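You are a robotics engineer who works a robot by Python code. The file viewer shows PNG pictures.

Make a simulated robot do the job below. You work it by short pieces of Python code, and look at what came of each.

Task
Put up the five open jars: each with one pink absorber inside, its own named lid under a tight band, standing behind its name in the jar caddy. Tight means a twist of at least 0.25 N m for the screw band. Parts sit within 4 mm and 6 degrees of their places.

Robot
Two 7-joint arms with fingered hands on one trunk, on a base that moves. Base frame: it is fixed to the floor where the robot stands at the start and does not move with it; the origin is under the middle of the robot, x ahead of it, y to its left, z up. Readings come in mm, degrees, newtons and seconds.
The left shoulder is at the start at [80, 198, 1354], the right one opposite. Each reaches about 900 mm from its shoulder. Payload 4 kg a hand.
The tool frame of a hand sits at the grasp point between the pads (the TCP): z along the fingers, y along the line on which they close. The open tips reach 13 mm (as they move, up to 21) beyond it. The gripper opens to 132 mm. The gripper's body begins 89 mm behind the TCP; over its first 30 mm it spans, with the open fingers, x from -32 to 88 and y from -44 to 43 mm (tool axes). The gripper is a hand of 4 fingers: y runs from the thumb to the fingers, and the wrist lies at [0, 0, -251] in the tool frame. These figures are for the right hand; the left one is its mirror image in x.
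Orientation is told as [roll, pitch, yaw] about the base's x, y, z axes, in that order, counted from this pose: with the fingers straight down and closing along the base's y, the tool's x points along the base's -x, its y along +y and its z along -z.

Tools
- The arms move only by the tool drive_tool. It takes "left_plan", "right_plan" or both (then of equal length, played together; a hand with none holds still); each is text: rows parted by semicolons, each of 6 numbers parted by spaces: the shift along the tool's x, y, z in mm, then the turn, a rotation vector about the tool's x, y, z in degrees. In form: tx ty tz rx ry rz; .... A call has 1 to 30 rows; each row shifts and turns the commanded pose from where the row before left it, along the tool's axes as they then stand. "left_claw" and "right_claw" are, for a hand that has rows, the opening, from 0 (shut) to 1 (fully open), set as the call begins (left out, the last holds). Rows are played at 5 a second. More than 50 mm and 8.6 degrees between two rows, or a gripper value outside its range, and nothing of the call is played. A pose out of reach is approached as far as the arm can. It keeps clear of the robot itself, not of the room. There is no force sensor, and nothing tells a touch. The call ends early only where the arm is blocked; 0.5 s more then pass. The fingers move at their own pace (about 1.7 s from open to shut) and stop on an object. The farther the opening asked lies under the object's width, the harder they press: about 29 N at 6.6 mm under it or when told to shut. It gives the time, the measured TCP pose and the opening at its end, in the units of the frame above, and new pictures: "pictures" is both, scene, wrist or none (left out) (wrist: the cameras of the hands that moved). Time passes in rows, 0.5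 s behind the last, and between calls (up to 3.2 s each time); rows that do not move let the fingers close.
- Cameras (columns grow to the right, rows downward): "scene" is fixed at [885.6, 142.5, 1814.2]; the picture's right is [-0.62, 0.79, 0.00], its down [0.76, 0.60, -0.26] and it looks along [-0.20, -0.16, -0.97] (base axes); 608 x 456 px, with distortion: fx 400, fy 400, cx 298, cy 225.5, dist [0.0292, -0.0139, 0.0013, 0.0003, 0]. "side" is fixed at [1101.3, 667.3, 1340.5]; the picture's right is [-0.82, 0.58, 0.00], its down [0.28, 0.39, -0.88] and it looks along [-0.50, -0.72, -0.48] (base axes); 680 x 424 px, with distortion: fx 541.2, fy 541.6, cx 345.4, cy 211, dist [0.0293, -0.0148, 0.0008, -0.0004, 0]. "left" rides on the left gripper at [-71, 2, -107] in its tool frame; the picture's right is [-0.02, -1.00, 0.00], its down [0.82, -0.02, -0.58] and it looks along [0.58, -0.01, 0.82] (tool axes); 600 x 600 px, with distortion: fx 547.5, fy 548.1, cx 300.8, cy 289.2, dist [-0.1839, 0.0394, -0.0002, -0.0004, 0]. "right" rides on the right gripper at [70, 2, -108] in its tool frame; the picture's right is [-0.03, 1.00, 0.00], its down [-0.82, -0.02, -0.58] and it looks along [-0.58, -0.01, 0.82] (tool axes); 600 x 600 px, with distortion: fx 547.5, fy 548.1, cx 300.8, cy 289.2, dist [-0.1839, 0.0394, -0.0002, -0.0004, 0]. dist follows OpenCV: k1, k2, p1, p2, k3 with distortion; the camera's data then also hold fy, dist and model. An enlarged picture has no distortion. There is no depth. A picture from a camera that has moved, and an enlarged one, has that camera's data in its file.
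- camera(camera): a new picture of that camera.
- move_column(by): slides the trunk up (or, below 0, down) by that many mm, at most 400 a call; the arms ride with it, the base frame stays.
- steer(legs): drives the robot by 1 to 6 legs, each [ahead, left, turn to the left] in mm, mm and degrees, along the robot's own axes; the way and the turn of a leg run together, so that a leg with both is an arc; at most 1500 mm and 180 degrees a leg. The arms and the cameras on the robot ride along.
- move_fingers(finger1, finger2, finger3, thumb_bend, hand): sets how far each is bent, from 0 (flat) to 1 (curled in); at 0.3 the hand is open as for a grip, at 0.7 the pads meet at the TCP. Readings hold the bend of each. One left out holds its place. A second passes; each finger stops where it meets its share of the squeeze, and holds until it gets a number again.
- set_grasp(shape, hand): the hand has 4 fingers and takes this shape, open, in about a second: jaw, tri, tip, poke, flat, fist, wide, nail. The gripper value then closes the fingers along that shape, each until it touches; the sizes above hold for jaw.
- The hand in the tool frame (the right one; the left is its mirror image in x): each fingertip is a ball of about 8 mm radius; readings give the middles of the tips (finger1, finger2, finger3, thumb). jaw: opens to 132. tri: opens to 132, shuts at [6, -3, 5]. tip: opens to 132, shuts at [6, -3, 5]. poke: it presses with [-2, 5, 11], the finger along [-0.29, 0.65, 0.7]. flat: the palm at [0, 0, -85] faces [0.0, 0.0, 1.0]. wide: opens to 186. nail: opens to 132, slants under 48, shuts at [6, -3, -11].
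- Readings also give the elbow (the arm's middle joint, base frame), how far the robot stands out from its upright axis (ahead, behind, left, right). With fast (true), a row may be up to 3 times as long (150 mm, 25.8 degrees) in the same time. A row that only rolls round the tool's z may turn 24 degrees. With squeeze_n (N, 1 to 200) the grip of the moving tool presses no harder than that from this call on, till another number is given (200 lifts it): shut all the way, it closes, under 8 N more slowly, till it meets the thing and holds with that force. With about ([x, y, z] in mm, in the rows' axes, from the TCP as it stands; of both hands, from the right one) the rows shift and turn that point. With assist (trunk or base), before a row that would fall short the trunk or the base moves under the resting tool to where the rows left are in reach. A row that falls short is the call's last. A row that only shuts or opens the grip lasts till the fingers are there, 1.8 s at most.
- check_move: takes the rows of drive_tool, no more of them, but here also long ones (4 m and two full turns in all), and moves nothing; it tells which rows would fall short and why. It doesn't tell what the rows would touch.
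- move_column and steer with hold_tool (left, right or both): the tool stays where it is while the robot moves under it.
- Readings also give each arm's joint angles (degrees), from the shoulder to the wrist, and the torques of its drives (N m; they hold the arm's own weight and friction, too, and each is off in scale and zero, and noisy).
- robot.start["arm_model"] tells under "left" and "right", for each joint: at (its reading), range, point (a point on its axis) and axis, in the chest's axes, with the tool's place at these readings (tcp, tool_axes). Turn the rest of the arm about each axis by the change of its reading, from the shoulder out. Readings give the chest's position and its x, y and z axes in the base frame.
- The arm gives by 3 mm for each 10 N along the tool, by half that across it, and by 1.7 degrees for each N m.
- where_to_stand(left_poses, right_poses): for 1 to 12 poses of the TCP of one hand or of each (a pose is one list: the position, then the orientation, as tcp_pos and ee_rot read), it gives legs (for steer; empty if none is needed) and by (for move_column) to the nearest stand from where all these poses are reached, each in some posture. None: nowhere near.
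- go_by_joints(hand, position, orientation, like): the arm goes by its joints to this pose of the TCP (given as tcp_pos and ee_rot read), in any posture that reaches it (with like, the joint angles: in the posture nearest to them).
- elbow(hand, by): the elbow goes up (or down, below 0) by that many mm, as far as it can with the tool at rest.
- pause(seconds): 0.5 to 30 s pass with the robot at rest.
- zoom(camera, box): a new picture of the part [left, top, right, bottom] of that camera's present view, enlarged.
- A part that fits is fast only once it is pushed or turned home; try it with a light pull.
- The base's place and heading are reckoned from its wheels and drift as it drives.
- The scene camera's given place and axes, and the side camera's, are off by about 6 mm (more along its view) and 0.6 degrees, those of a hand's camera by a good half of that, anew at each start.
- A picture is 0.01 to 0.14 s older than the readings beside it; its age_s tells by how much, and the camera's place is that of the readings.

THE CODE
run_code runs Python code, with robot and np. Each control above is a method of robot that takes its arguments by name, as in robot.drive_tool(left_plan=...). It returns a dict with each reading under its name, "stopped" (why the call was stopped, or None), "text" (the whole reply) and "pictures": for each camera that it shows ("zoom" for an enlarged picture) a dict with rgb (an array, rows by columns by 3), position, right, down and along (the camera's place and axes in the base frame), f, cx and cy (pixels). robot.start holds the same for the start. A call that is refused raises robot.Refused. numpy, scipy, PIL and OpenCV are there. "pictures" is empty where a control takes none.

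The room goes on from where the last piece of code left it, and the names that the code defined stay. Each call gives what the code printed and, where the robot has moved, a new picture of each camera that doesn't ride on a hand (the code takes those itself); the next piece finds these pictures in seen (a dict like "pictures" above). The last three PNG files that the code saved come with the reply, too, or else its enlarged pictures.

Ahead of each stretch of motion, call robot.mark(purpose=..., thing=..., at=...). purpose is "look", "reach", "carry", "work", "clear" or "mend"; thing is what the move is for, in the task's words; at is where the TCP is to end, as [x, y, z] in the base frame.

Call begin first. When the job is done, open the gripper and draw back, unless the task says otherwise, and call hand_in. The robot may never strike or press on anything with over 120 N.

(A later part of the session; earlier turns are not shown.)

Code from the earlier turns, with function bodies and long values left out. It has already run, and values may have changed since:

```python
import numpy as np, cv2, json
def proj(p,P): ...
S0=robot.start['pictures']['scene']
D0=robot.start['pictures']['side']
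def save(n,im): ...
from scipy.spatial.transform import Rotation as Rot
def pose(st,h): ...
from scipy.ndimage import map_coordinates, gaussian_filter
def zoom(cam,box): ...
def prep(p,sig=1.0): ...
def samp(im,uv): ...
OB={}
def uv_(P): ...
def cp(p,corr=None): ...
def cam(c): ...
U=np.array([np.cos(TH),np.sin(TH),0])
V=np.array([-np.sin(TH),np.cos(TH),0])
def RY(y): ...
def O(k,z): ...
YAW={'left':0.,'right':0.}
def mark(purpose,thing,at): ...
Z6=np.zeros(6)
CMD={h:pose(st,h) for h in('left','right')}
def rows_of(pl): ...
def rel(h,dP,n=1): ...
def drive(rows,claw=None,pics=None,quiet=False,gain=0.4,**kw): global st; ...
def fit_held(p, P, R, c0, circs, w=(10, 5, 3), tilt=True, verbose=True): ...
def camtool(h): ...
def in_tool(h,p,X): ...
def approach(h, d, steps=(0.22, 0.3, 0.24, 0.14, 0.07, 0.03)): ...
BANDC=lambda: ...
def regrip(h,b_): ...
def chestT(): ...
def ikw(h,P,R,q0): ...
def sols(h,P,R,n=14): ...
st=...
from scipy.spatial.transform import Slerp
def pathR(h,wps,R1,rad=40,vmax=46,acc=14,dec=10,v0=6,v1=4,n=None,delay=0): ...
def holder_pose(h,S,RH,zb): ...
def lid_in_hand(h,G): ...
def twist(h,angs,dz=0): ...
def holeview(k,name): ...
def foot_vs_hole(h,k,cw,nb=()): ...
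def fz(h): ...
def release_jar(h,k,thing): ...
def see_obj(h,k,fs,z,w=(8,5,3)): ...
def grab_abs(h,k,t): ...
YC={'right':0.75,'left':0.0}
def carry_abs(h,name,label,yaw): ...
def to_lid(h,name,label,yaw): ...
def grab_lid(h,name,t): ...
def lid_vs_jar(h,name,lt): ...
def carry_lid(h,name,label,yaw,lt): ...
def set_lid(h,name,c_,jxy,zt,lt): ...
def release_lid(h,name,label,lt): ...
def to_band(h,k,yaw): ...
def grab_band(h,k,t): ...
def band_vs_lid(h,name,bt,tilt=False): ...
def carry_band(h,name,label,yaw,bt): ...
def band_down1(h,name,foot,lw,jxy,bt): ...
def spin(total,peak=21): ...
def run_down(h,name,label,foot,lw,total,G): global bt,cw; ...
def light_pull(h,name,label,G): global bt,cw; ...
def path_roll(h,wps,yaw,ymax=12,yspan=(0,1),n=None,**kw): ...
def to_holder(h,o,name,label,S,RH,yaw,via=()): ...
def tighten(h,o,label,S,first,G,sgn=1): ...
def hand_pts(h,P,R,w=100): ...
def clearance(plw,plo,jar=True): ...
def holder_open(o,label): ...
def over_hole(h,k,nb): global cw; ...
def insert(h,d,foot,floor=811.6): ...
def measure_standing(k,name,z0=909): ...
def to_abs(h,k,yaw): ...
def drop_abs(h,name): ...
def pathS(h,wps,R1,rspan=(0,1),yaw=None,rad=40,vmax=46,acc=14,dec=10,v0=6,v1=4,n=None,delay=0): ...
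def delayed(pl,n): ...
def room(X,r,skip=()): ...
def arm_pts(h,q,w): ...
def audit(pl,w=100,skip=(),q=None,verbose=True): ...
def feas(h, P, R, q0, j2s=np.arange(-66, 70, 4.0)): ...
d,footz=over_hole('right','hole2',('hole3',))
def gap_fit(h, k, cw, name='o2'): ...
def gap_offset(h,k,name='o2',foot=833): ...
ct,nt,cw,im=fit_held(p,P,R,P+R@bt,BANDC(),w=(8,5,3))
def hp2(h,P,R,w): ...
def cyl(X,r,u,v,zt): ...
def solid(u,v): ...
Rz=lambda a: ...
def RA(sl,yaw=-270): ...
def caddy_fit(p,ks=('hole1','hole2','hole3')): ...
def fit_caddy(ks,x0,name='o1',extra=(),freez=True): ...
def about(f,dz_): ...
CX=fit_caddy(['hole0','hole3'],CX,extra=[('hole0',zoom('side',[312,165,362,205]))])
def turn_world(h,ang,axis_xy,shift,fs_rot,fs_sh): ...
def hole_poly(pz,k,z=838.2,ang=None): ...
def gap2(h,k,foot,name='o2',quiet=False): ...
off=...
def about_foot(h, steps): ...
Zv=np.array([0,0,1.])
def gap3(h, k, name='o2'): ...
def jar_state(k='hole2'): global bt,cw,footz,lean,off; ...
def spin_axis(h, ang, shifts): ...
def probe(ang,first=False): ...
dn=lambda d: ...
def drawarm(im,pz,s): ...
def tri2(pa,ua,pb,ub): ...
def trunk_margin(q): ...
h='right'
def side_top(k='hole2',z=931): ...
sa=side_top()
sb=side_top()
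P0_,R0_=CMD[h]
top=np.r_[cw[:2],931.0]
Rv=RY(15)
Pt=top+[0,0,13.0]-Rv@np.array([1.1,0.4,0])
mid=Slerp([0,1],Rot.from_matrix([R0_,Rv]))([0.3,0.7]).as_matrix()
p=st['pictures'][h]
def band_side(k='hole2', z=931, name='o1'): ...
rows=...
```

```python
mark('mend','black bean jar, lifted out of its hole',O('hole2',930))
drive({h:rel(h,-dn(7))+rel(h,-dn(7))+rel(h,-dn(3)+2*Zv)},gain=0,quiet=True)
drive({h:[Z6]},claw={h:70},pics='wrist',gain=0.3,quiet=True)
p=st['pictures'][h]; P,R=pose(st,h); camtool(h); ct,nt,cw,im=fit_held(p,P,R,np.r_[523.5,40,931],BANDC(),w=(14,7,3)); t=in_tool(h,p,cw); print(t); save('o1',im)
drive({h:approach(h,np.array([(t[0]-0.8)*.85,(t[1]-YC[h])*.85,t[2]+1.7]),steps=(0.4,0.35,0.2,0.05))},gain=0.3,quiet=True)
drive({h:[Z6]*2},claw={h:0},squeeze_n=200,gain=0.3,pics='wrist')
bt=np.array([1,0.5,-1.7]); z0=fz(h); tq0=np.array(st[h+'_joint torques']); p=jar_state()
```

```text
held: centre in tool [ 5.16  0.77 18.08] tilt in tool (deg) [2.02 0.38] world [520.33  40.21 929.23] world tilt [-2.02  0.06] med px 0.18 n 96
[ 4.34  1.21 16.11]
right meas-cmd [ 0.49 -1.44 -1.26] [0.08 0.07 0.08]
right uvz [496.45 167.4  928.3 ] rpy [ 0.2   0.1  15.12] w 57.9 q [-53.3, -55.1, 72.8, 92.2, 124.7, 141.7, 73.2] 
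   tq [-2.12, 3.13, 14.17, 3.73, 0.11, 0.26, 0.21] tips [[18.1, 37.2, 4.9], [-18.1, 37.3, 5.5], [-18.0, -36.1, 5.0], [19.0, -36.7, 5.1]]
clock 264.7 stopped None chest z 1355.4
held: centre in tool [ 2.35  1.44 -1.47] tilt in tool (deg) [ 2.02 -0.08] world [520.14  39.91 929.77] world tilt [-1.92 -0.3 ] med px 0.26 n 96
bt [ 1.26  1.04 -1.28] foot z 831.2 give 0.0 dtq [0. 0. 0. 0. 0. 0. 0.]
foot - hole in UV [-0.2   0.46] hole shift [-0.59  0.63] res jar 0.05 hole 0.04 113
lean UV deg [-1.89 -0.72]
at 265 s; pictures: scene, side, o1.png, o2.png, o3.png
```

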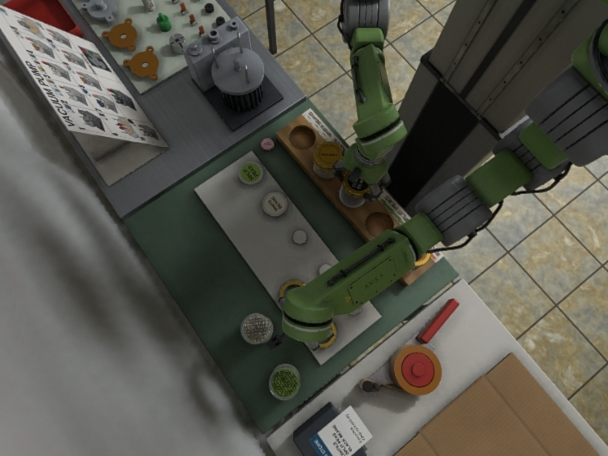

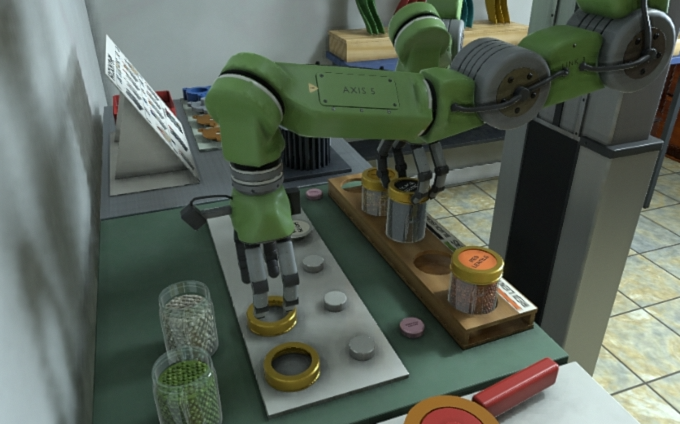

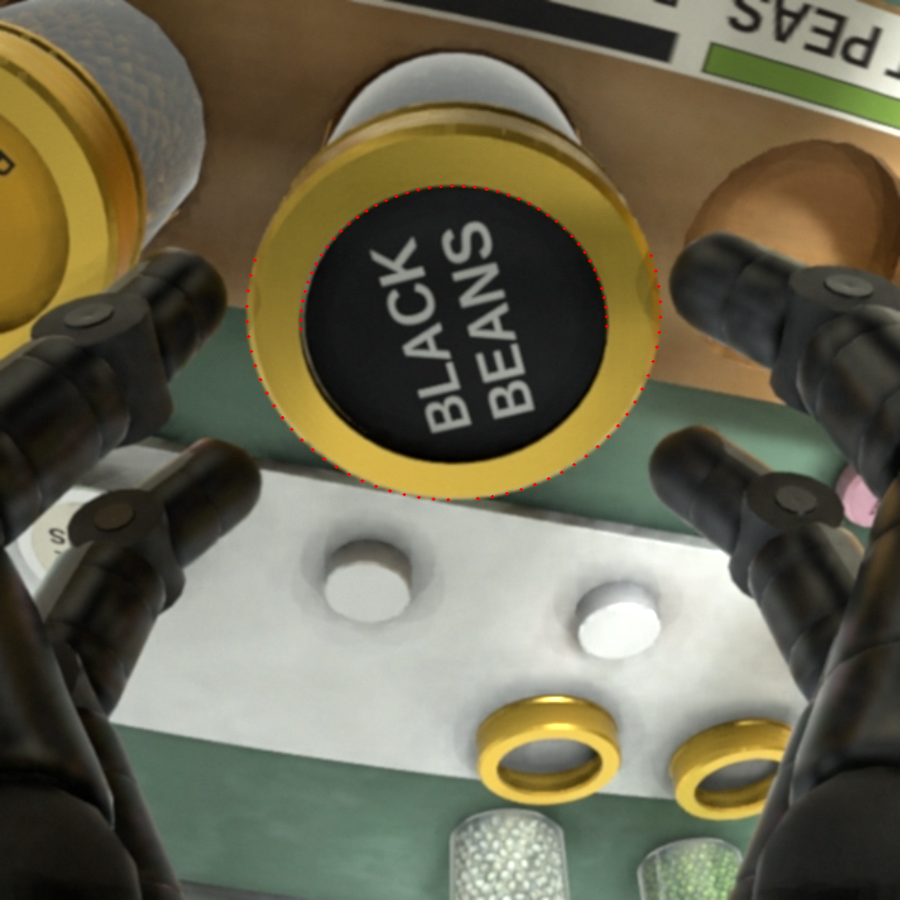

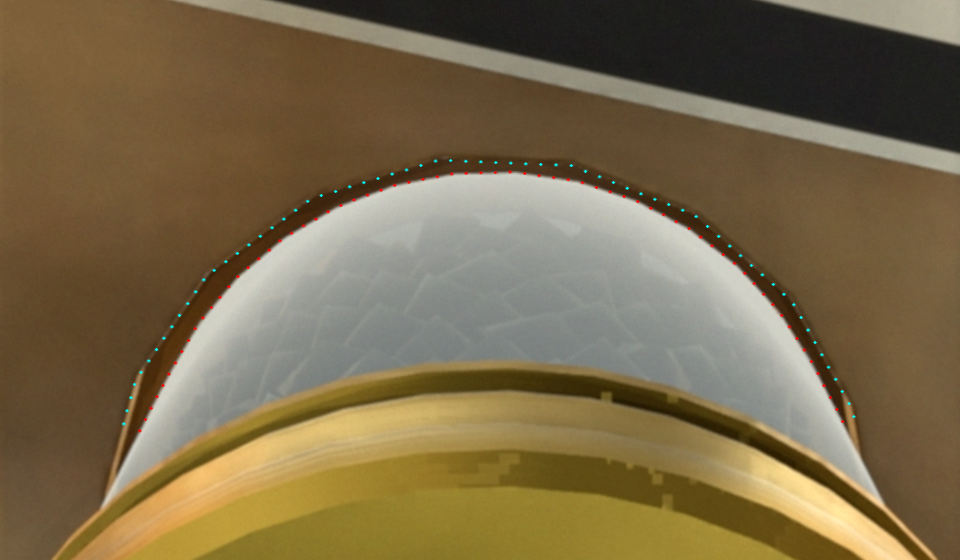

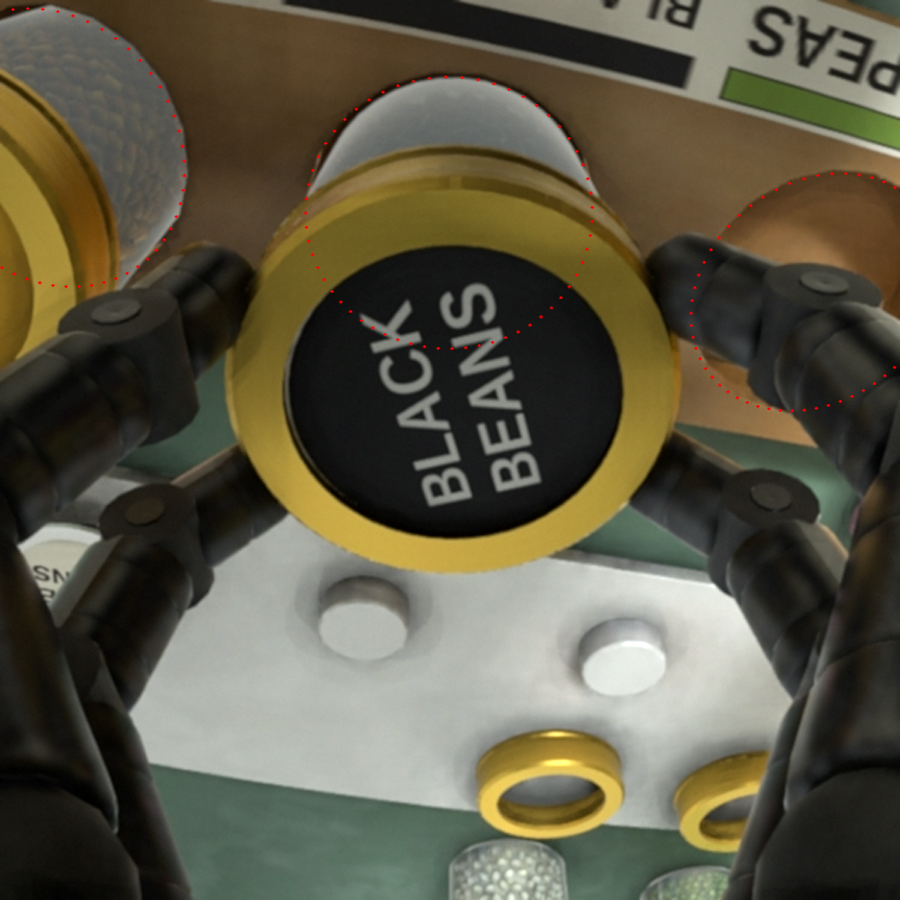

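```python
rows=about_foot(h,[(1.0*Zv,(0.9,0.3)),(2.2*Zv,(2.0,0.7)),(3.2*Zv,(2.6,1.5)),(3.6*Zv,(2.0,0.0)),(4.0*Zv,(1.9,0.7))])+[Z6]*2
drive({h:rows},pics='wrist',gain=0); p=jar_state()
CX=fit_caddy(['hole0'],CX,extra=[('hole0',zoom('side',[312,165,362,205])),('hole3',zoom('side',[405,245,465,285]))])
```

```text
right meas-cmd [-0.58  0.56 -3.39] [-0.16  0.03  0.16]
right uvz [498.21 169.82 929.7 ] rpy [-0.2   2.1  15.22] w 57.7 q [-52.0, -54.3, 75.5, 88.3, 123.6, 144.7, 70.0] 
   tq [-0.45, 5.56, 19.13, 5.56, -0.04, 0.1, 0.19] tips [[18.0, 38.3, 5.0], [-18.1, 37.3, 5.5], [-18.0, -36.1, 5.0], [19.0, -36.7, 5.1]]
clock 266.3 stopped None chest z 1354.7
held: centre in tool [ 1.5   1.36 -1.14] tilt in tool (deg) [2.53 0.13] world [523.32  41.75 930.89] world tilt [-0.44  0.32] med px 0.26 n 91
bt [ 1.38  1.32 -0.92] foot z 832.3 give -2.5 dtq [ 1.67  2.43  4.96  1.83 -0.15 -0.16 -0.02]
foot - hole in UV [0.19 0.08] hole shift [-0.15  1.68] res jar 0.05 hole 0.05 128
lean UV deg [-0.59  0.42]
caddy shift UV [ 1.46 -6.2 ] turn 1.92 dz -0.06 [('hole0:top', 'scene', 0.12), ('hole0:top', 'side', 0.19), ('hole3:top', 'side', 0.14)]
at 266 s; pictures: scene, side, o2.png, o3.png, o1.png
```

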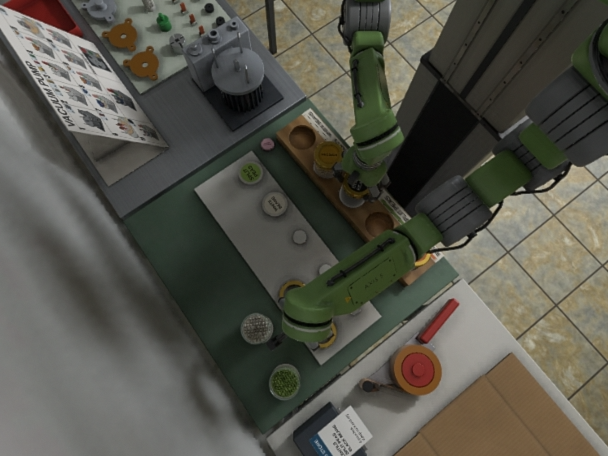

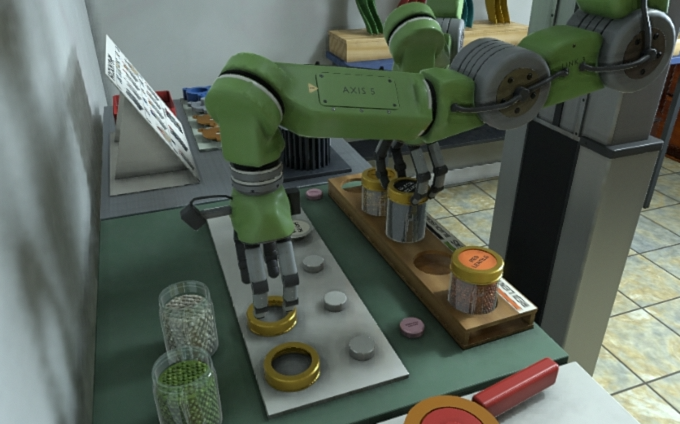

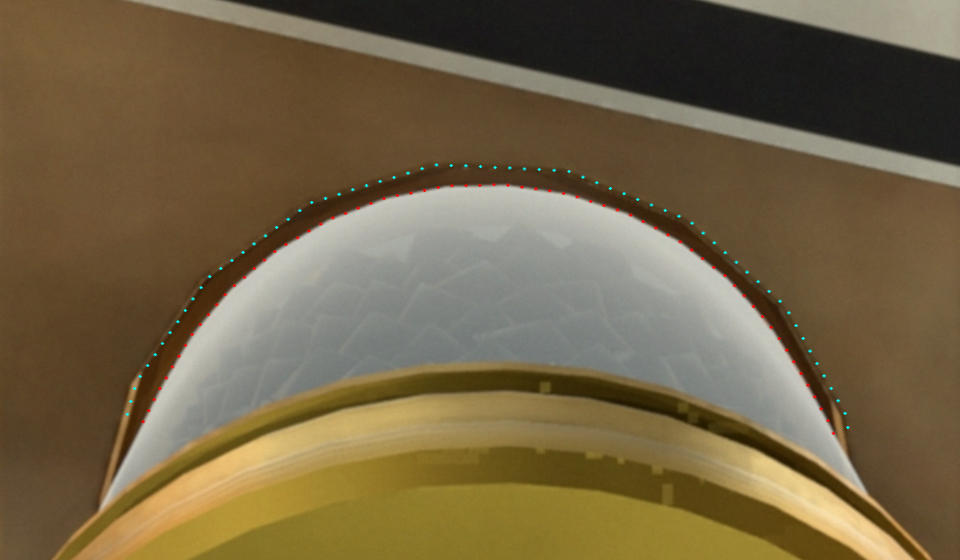

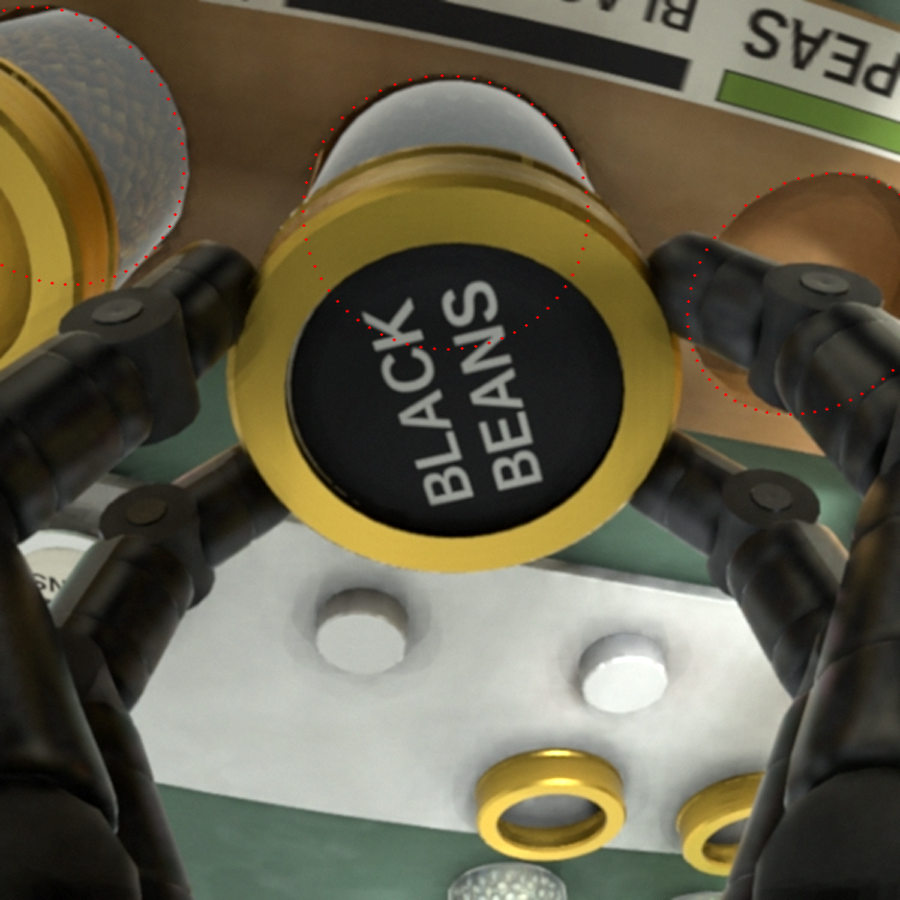

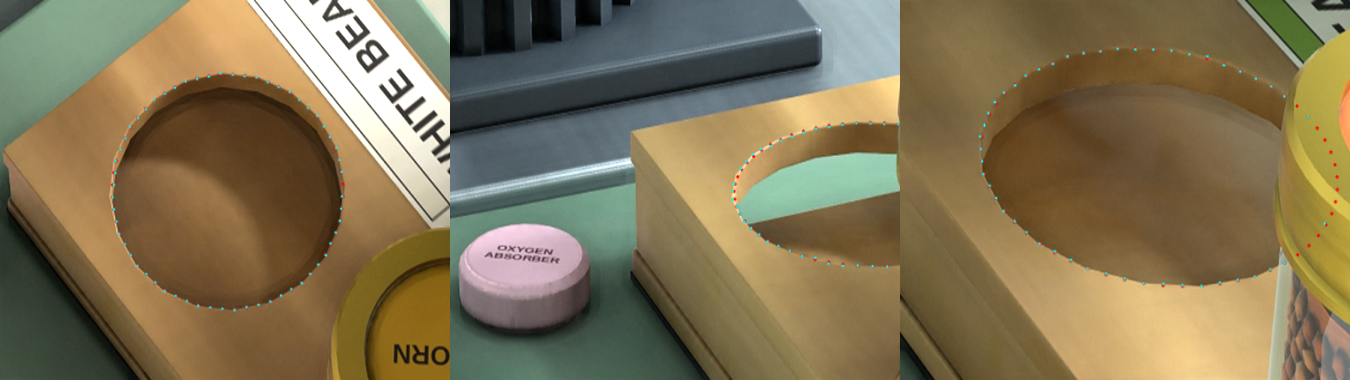

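```python
rows=about_foot(h,[(1.2*Zv,(0.3,-0.2)),(2.2*Zv,(0.5,-0.4))])+[Z6]*4
drive({h:rows},pics='wrist',gain=0); p=jar_state()
CX=fit_caddy(['hole0'],CX,extra=[('hole0',zoom('side',[312,165,362,205])),('hole3',zoom('side',[405,245,465,285]))])
```

```text
right meas-cmd [-0.6  -1.01 -2.76] [ 0.22  0.06 -0.37]
right uvz [499.38 167.64 932.5 ] rpy [ 0.7   2.5  14.72] w 57.5 q [-50.8, -54.8, 76.1, 88.6, 124.0, 145.3, 69.1] 
   tq [-1.43, 3.93, 15.55, 4.23, 0.0, 0.23, 0.17] tips [[18.2, 36.6, 5.6], [-18.1, 37.3, 5.5], [-18.0, -36.1, 5.0], [19.0, -36.7, 5.1]]
clock 268.0 stopped None chest z 1354.7
held: centre in tool [ 1.76  1.82 -2.33] tilt in tool (deg) [2.19 0.09] world [523.74  39.79 934.93] world tilt [ 0.31 -0.61] med px 0.25 n 94
bt [ 1.21  1.3  -1.09] foot z 835.8 give -1.9 dtq [ 0.69  0.8   1.38  0.5  -0.11 -0.03 -0.04]
foot - hole in UV [-0.73  0.49] hole shift [-0.75  0.91] res jar 0.04 hole 0.04 128
lean UV deg [ 0.42 -0.3 ]
caddy shift UV [ 1.41 -6.29] turn 1.93 dz -0.1 [('hole0:top', 'scene', 0.12), ('hole0:top', 'side', 0.14), ('hole3:top', 'side', 0.12)]
at 268 s; pictures: scene, side, o2.png, o3.png, o1.png
```

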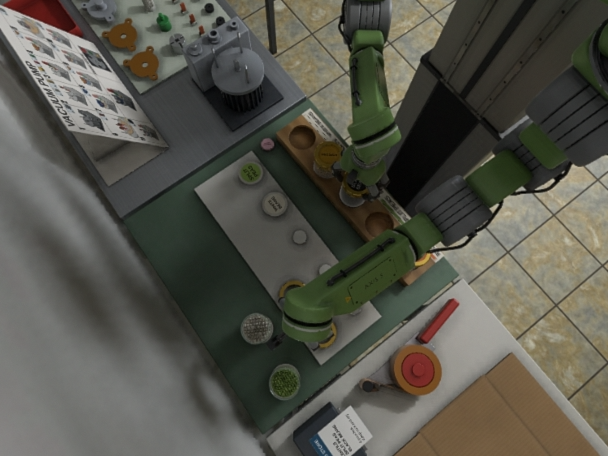

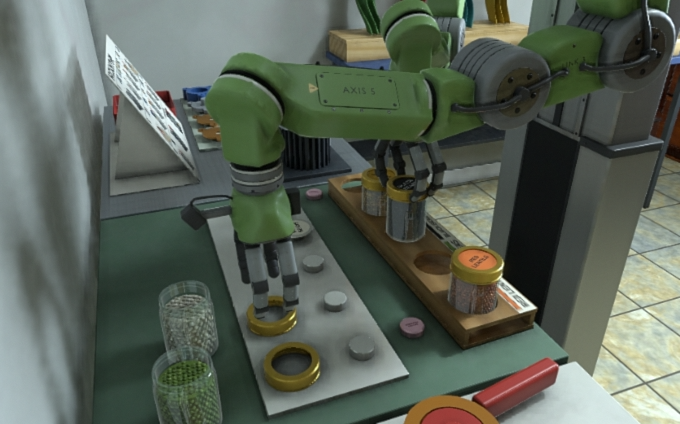

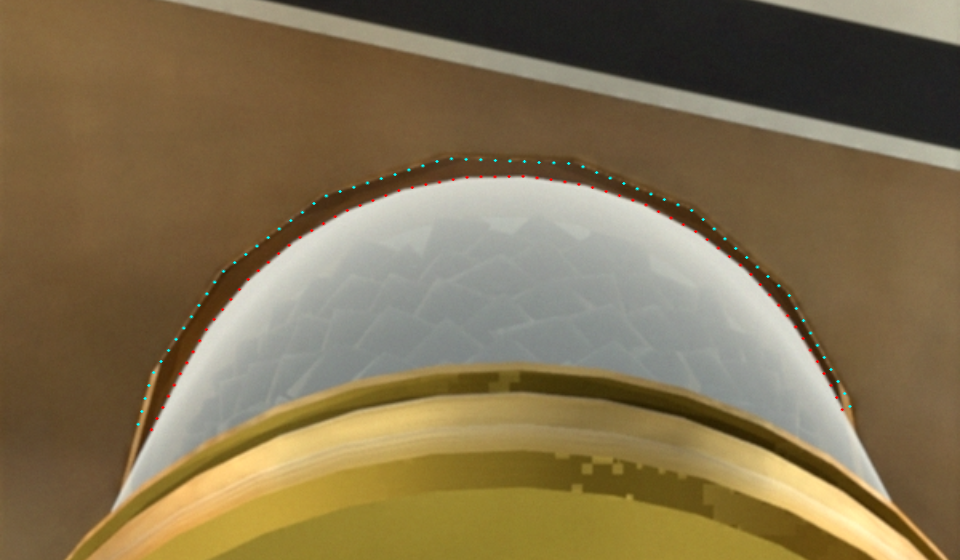

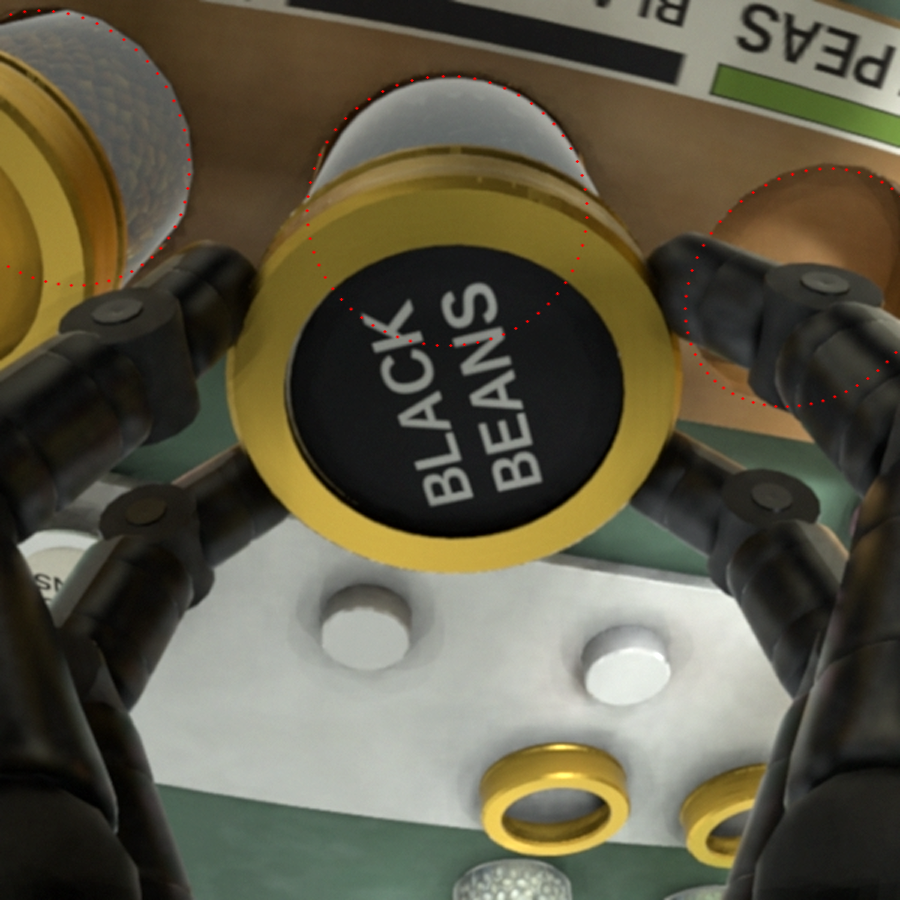

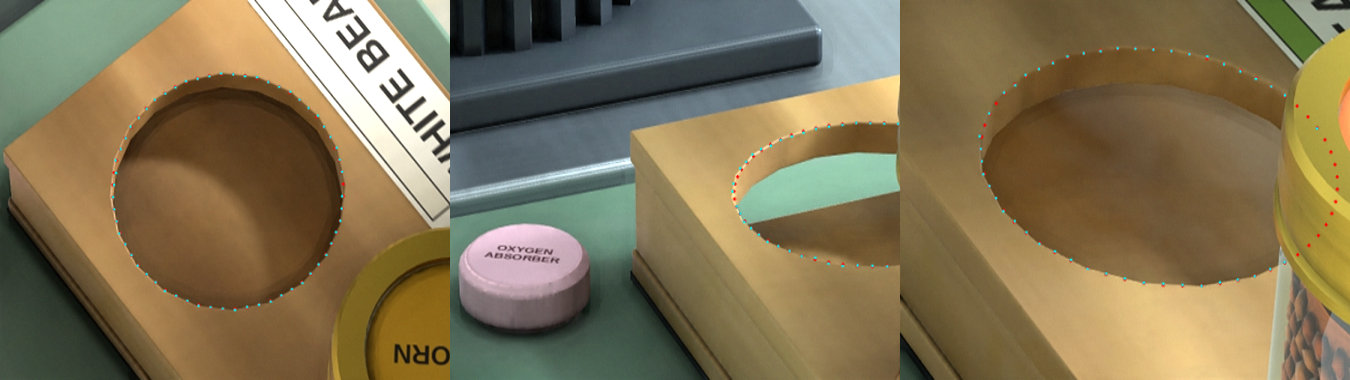

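```python
ROT=23.0; LOG=[]; z0=-1.0
def trial(ang,up,lat=np.zeros(3)):
    global ROT,p
    axis=CMD[h][0][:2]+(CMD[h][1]@bt)[:2]; P0_,R0_=CMD[h]; a0=np.r_[axis,P0_[2]]; w=[]
    for fr,z in ([(0,up)] if up else [])+[(1,up),(1,up-3.5),(1,up-6.6)]:
        dR=Rz(ang*fr); w.append((a0+dR@(P0_-a0)+lat*fr+z*Zv,dR@R0_))
    drive({h:rows_of(dict(h=h,wps=w))},pics='wrist',gain=0,quiet=True); YAW[h]+=ang; ROT+=ang
    p=jar_state(); LOG.append((ROT,round(footz,1),round(fz(h)-z0,1),uv_(off).round(2).tolist(),np.degrees(uv_(lean)).round(1).tolist(),st[h+'_joint torques'][2])); print('>>',LOG[-1])
    return footz<831.3 and st[h+'_joint torques'][2]>12.8
ok=trial(3,0,0.5*U-0.4*V)
for i in range(4):
    if ok: break
    ok=trial(4,6.6,np.r_[-off*0.5,0])
print(ok,LOG)
```

```text
held: centre in tool [ 2.41  0.82 -1.58] tilt in tool (deg) [ 1.98 -0.09] world [524.82  38.37 932.48] world tilt [ 0.46 -0.66] med px 0.26 n 94
bt [ 1.15  1.21 -1.46] foot z 833.9 give 3.1 dtq [ 0.57 -1.12 -3.77 -2.09  0.16  0.21 -0.04]
foot - hole in UV [-0.43  0.16] hole shift [-0.2   0.07] res jar 0.05 hole 0.04 117
lean UV deg [ 0.68 -0.31]
>> (26.0, np.float64(833.9), np.float64(3.1), [-0.43, 0.16], [0.7, -0.3], 10.4)
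held: centre in tool [ 1.86  2.12 -1.53] tilt in tool (deg) [1.77 0.05] world [524.94  40.05 932.94] world tilt [ 0.79 -0.45] med px 0.24 n 94
bt [ 1.21  1.24 -1.67] foot z 834.5 give 3.6 dtq [ 1.07 -1.16 -3.26 -1.4   0.01  0.05 -0.05]
foot - hole in UV [-0.74 -0.01] hole shift [0.   1.41] res jar 0.06 hole 0.05 120
lean UV deg [ 0.77 -0.02]
>> (30.0, np.float64(834.5), np.float64(3.6), [-0.74, -0.01], [0.8, -0.0], 10.91)
held: centre in tool [0.24 1.45 0.41] tilt in tool (deg) [ 1.9  -0.02] world [525.86  39.47 932.82] world tilt [ 0.73 -0.58] med px 0.3 n 94
bt [ 1.19  1.34 -1.61] foot z 835.3 give 5.5 dtq [ 1.86 -1.29 -4.03 -1.87 -0.29 -0.2  -0.08]
foot - hole in UV [-0.12  0.83] hole shift [-0.14  0.4 ] res jar 0.08 hole 0.05 131
lean UV deg [ 0.95 -0.12]
>> (34.0, np.float64(835.3), np.float64(5.5), [-0.12, 0.83], [1.0, -0.1], 10.14)
held: centre in tool [0.38 1.94 0.06] tilt in tool (deg) [ 1.2  -0.11] world [525.42  40.07 932.87] world tilt [ 1.39 -0.14] med px 0.28 n 93
bt [ 1.19  1.29 -1.78] foot z 835.3 give 5.2 dtq [ 0.58 -0.79 -3.82 -1.88 -0.14 -0.15 -0.01]
foot - hole in UV [-0.76  0.19] hole shift [-0.49  1.03] res jar 0.08 hole 0.04 130
lean UV deg [1.29 0.24]
>> (38.0, np.float64(835.3), np.float64(5.2), [-0.76, 0.19], [1.3, 0.2], 10.35)
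held: centre in tool [1.7  0.21 0.33] tilt in tool (deg) [1.83 0.09] world [526.01  38.73 931.14] world tilt [ 0.68 -0.52] med px 0.35 n 93
bt [ 1.    1.27 -1.35] foot z 833.5 give 3.7 dtq [ 0.9  -0.42 -2.21 -1.38 -0.03  0.05 -0.05]
foot - hole in UV [-0.  0.] hole shift [ 0. -0.] res jar 0.28 hole 0.06 117
lean UV deg [0.95 0.19]
>> (42.0, np.float64(833.5), np.float64(3.7), [-0.0, 0.0], [1.0, 0.2], 11.96)
False [(26.0, np.float64(833.9), np.float64(3.1), [-0.43, 0.16], [0.7, -0.3], 10.4), (30.0, np.float64(834.5), np.float64(3.6), [-0.74, -0.01], [0.8, -0.0], 10.91), (34.0, np.float64(835.3), np.float64(5.5), [-0.12, 0.83], [1.0, -0.1], 10.14), (38.0, np.float64(835.3), np.float64(5.2), [-0.76, 0.19], [1.3, 0.2], 10.35), (42.0, np.float64(833.5), np.float64(3.7), [-0.0, 0.0], [1.0, 0.2], 11.96)]
at 274 s; pictures: scene, side, o2.png, o3.png
```

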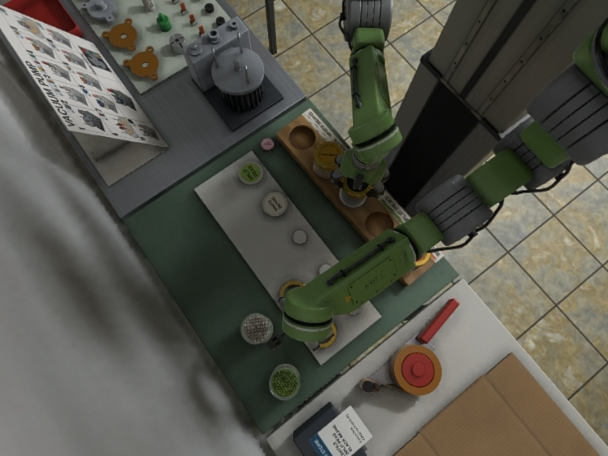

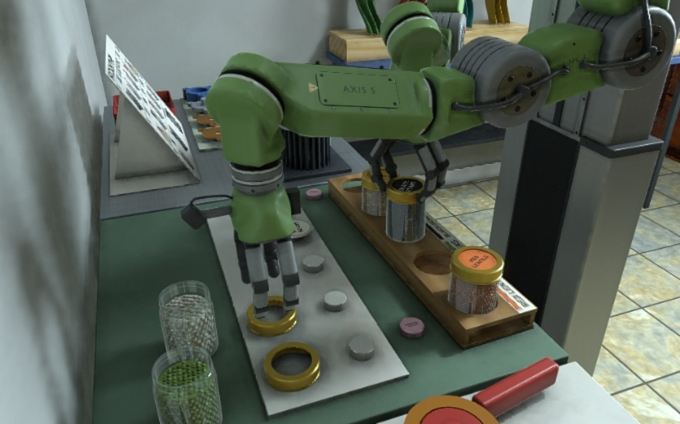

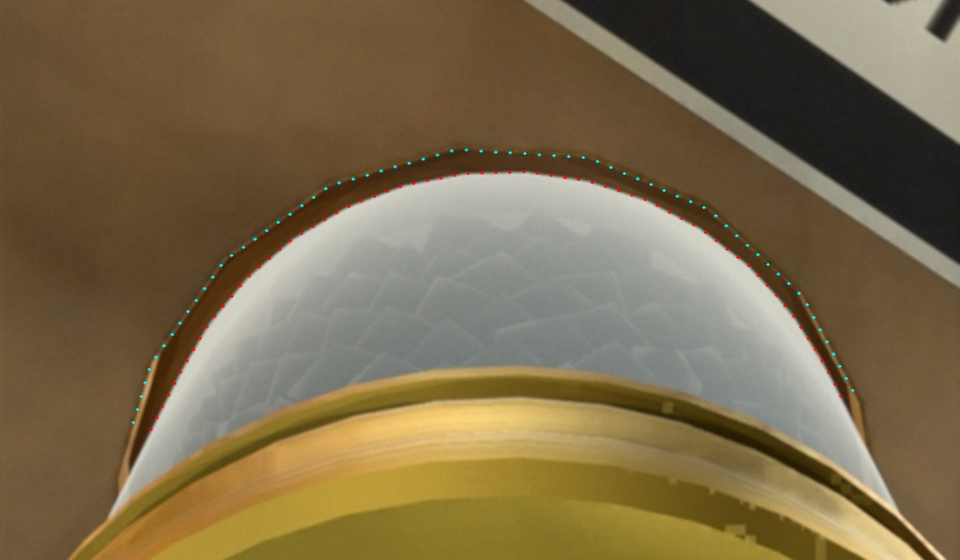

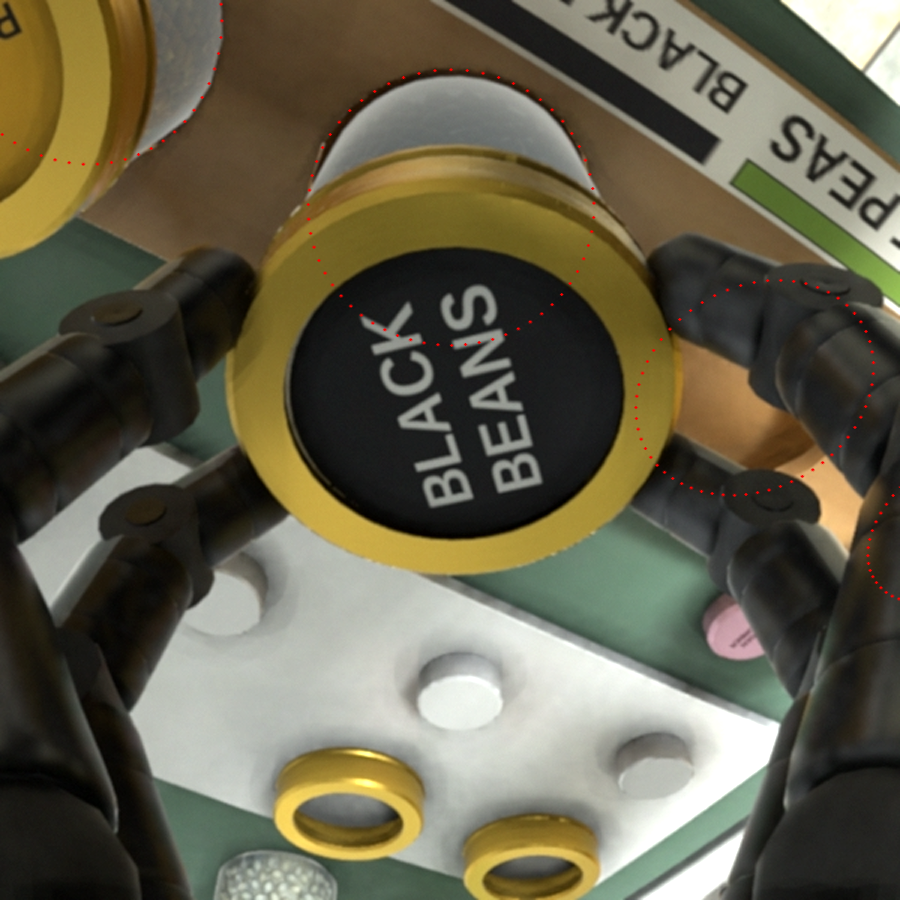

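```python
a=cam('scene'); b=cam('side'); c=cam('right')
save('o1',cv2.resize(a['rgb'],None,fx=2,fy=2,interpolation=cv2.INTER_CUBIC))
save('o2',cv2.resize(b['rgb'],None,fx=2,fy=2,interpolation=cv2.INTER_CUBIC))
save('o3',cv2.resize(c['rgb'],None,fx=1.6,fy=1.6,interpolation=cv2.INTER_CUBIC))
print(st['text'])
```

```text
clock: 274.3
left_tcp_pos: [850.9, 139.8, 914.3]
left_ee_rot: [0.0, 0.0, -14.4]
left_grip_width: 59.3
left_shape: jaw
left_bend: [0.52, 0.52, 0.52, 0.52]
left_fingertips: [[-18.5, 37.4, 4.8], [18.1, 38.1, 4.6], [18.4, -38.1, 4.6], [-18.1, -38.7, 5.4]]
left_joint angles: [-2.5, -10.5, 76.8, 32.0, 41.9, -121.8, 134.1]
left_joint torques: [0.17, 12.24, 13.44, 5.95, -0.09, 0.0, -0.03]
left_elbow: [558.3, 225.4, 1160.9]
right_tcp_pos: [527.7, 39.1, 931.4]
right_ee_rot: [0.8, 2.3, 19.5]
right_grip_width: 57.9
right_shape: jaw
right_bend: [0.52, 0.53, 0.54, 0.52]
right_fingertips: [[18.2, 36.6, 5.6], [-18.1, 37.3, 5.5], [-18.0, -36.1, 5.0], [19.3, -37.7, 4.7]]
right_joint angles: [-51.1, -56.5, 79.1, 84.9, 126.6, 141.2, 53.0]
right_joint torques: [-1.22, 2.71, 11.96, 2.35, 0.08, 0.31, 0.16]
right_elbow: [296.7, -139.6, 1124.0]
right joints allow a turn about the tool's z of: [130.0, -230.0]
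trunk travel left (down, up): [-765.0, 75.0]
robot x, y, heading: [300.7, 93.7, -14.2]
stands out: [620.0, 275.0, 275.0, 392.0]
chest position: [301.1, 93.4, 1357.8]
chest axes: [[0.9698, -0.2439, -0.0012], [0.2439, 0.9698, 0.0002], [0.0012, -0.0005, 1.0]]
at 274 s; pictures: o1.png, o2.png, o3.png
```

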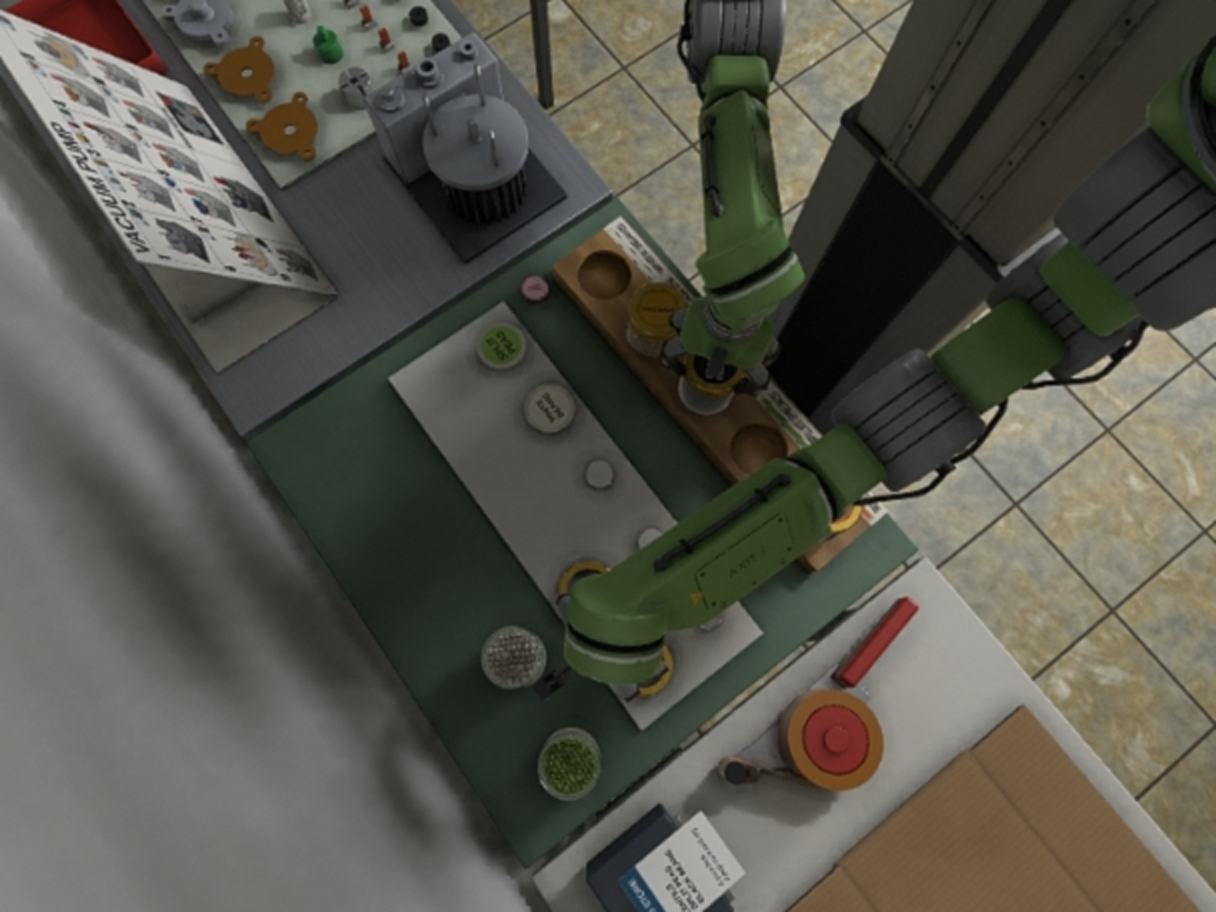

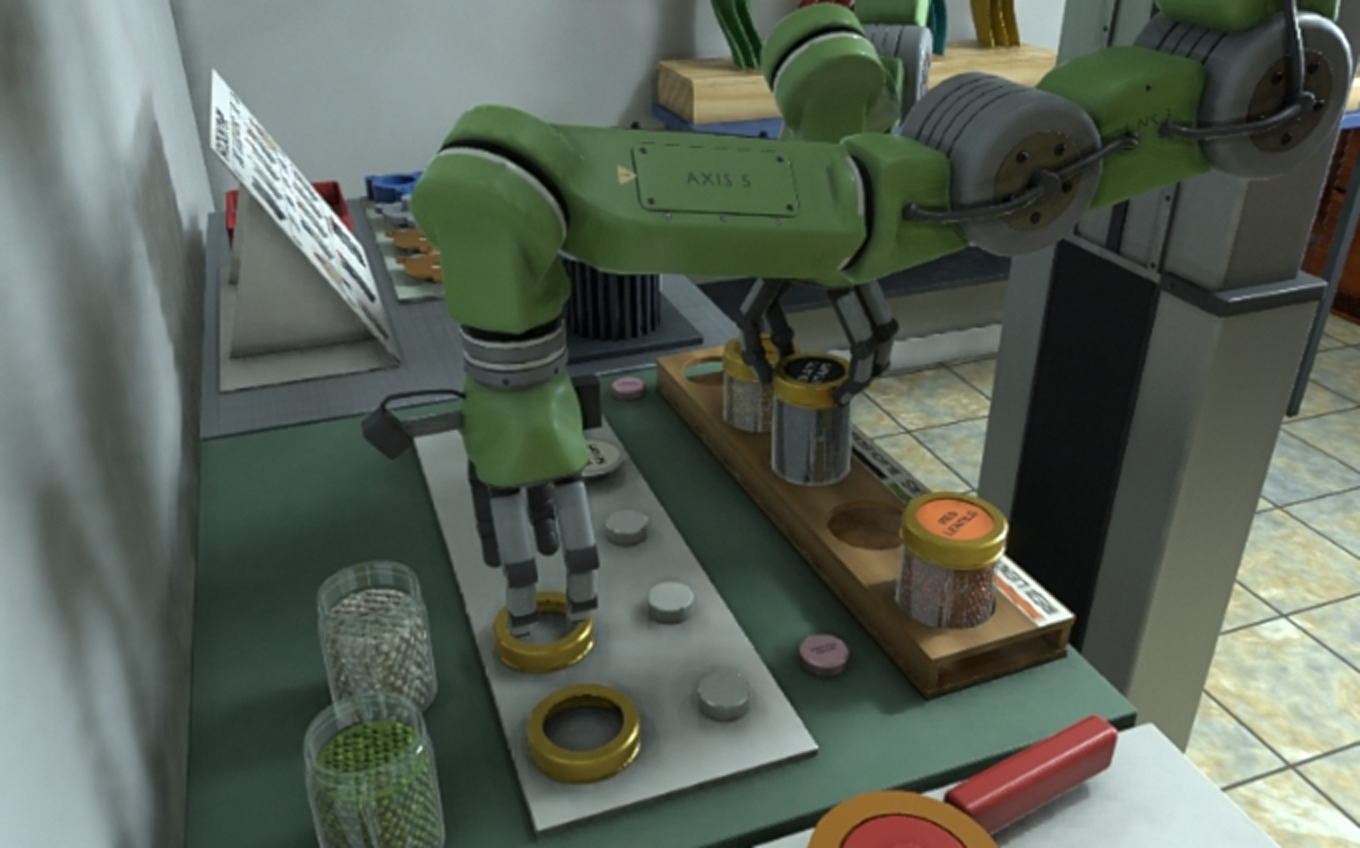

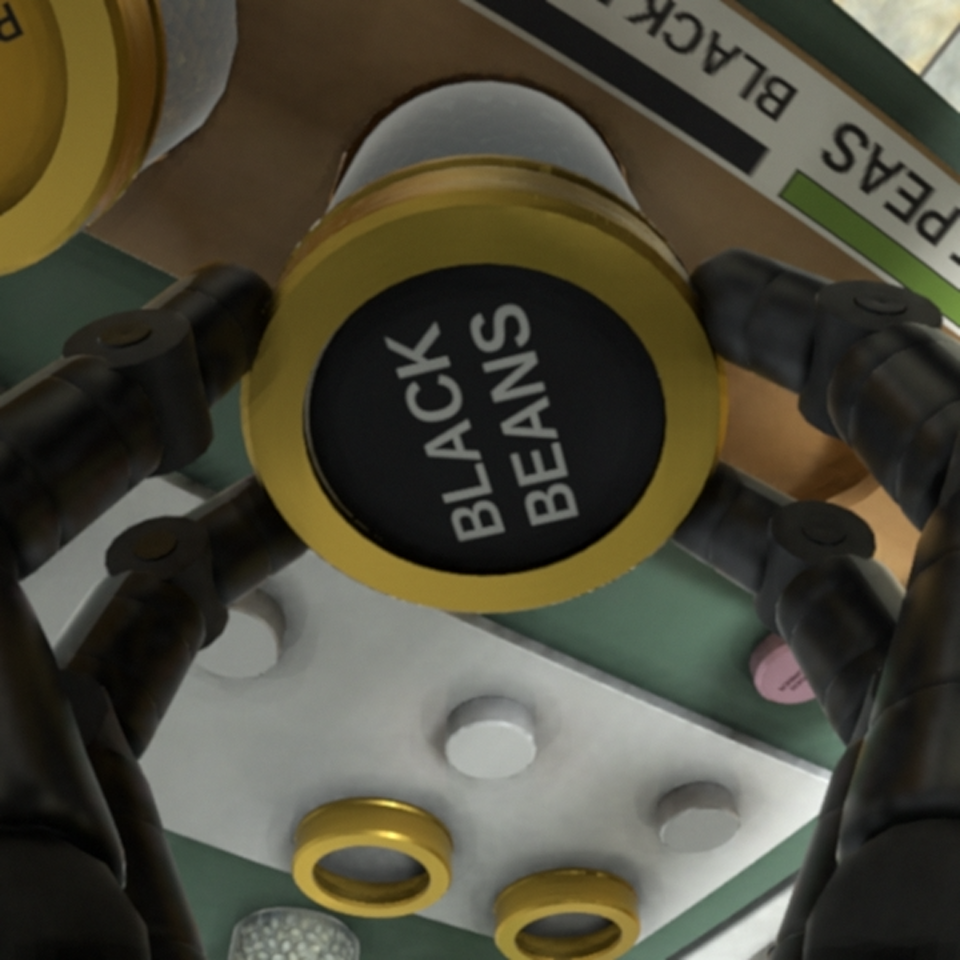

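```python
ims=[]
for k in ('hole1','hole2','hole4'):
    u,v=proj(cp(D0),O(k,838))[0]; hf=36 if k=='hole4' else 28
    p_=zoom('side',[u-hf,v-hf*0.7,u+hf,v+hf*0.7]); ims.append(np.clip(p_['rgb']*1.8,0,255).astype(np.uint8)); print(ims[-1].shape)
save('o1',np.vstack([cv2.resize(i,(900,630)) for i in ims]))
ims=[]
for k in ('hole0','hole1','hole2','hole3'):
    u,v=proj(cp(S0),O(k,838))[0]; hf=22
    p_=zoom('scene',[u-hf,v-hf,u+hf,v+hf]); ims.append(cv2.resize(np.clip(p_['rgb']*2.0,0,255).astype(np.uint8),(600,600)))
save('o2',np.vstack([np.hstack(ims[:2]),np.hstack(ims[2:])]))
p_=zoom('right',[40,0,200,160]); save('o3',cv2.resize(np.clip(p_['rgb']*1.8,0,255).astype(np.uint8),(900,900)))
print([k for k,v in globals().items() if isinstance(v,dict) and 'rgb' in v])
print(LOG)
```

```text
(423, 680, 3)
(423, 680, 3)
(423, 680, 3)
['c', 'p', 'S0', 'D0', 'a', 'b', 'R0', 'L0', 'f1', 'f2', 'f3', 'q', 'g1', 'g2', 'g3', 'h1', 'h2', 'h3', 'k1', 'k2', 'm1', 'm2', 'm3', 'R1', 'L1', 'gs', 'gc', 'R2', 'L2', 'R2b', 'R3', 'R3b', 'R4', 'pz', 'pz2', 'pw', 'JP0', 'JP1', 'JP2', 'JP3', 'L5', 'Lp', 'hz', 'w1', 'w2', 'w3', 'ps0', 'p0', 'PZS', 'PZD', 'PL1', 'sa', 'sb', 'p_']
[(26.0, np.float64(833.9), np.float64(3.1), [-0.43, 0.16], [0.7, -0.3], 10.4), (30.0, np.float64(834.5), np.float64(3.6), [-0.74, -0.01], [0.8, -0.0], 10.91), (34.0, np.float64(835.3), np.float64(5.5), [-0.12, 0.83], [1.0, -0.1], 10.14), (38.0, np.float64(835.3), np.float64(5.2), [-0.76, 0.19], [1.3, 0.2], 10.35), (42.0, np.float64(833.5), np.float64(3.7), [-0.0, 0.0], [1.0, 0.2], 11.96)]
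at 274 s; pictures: o1.png, o2.png, o3.png
```

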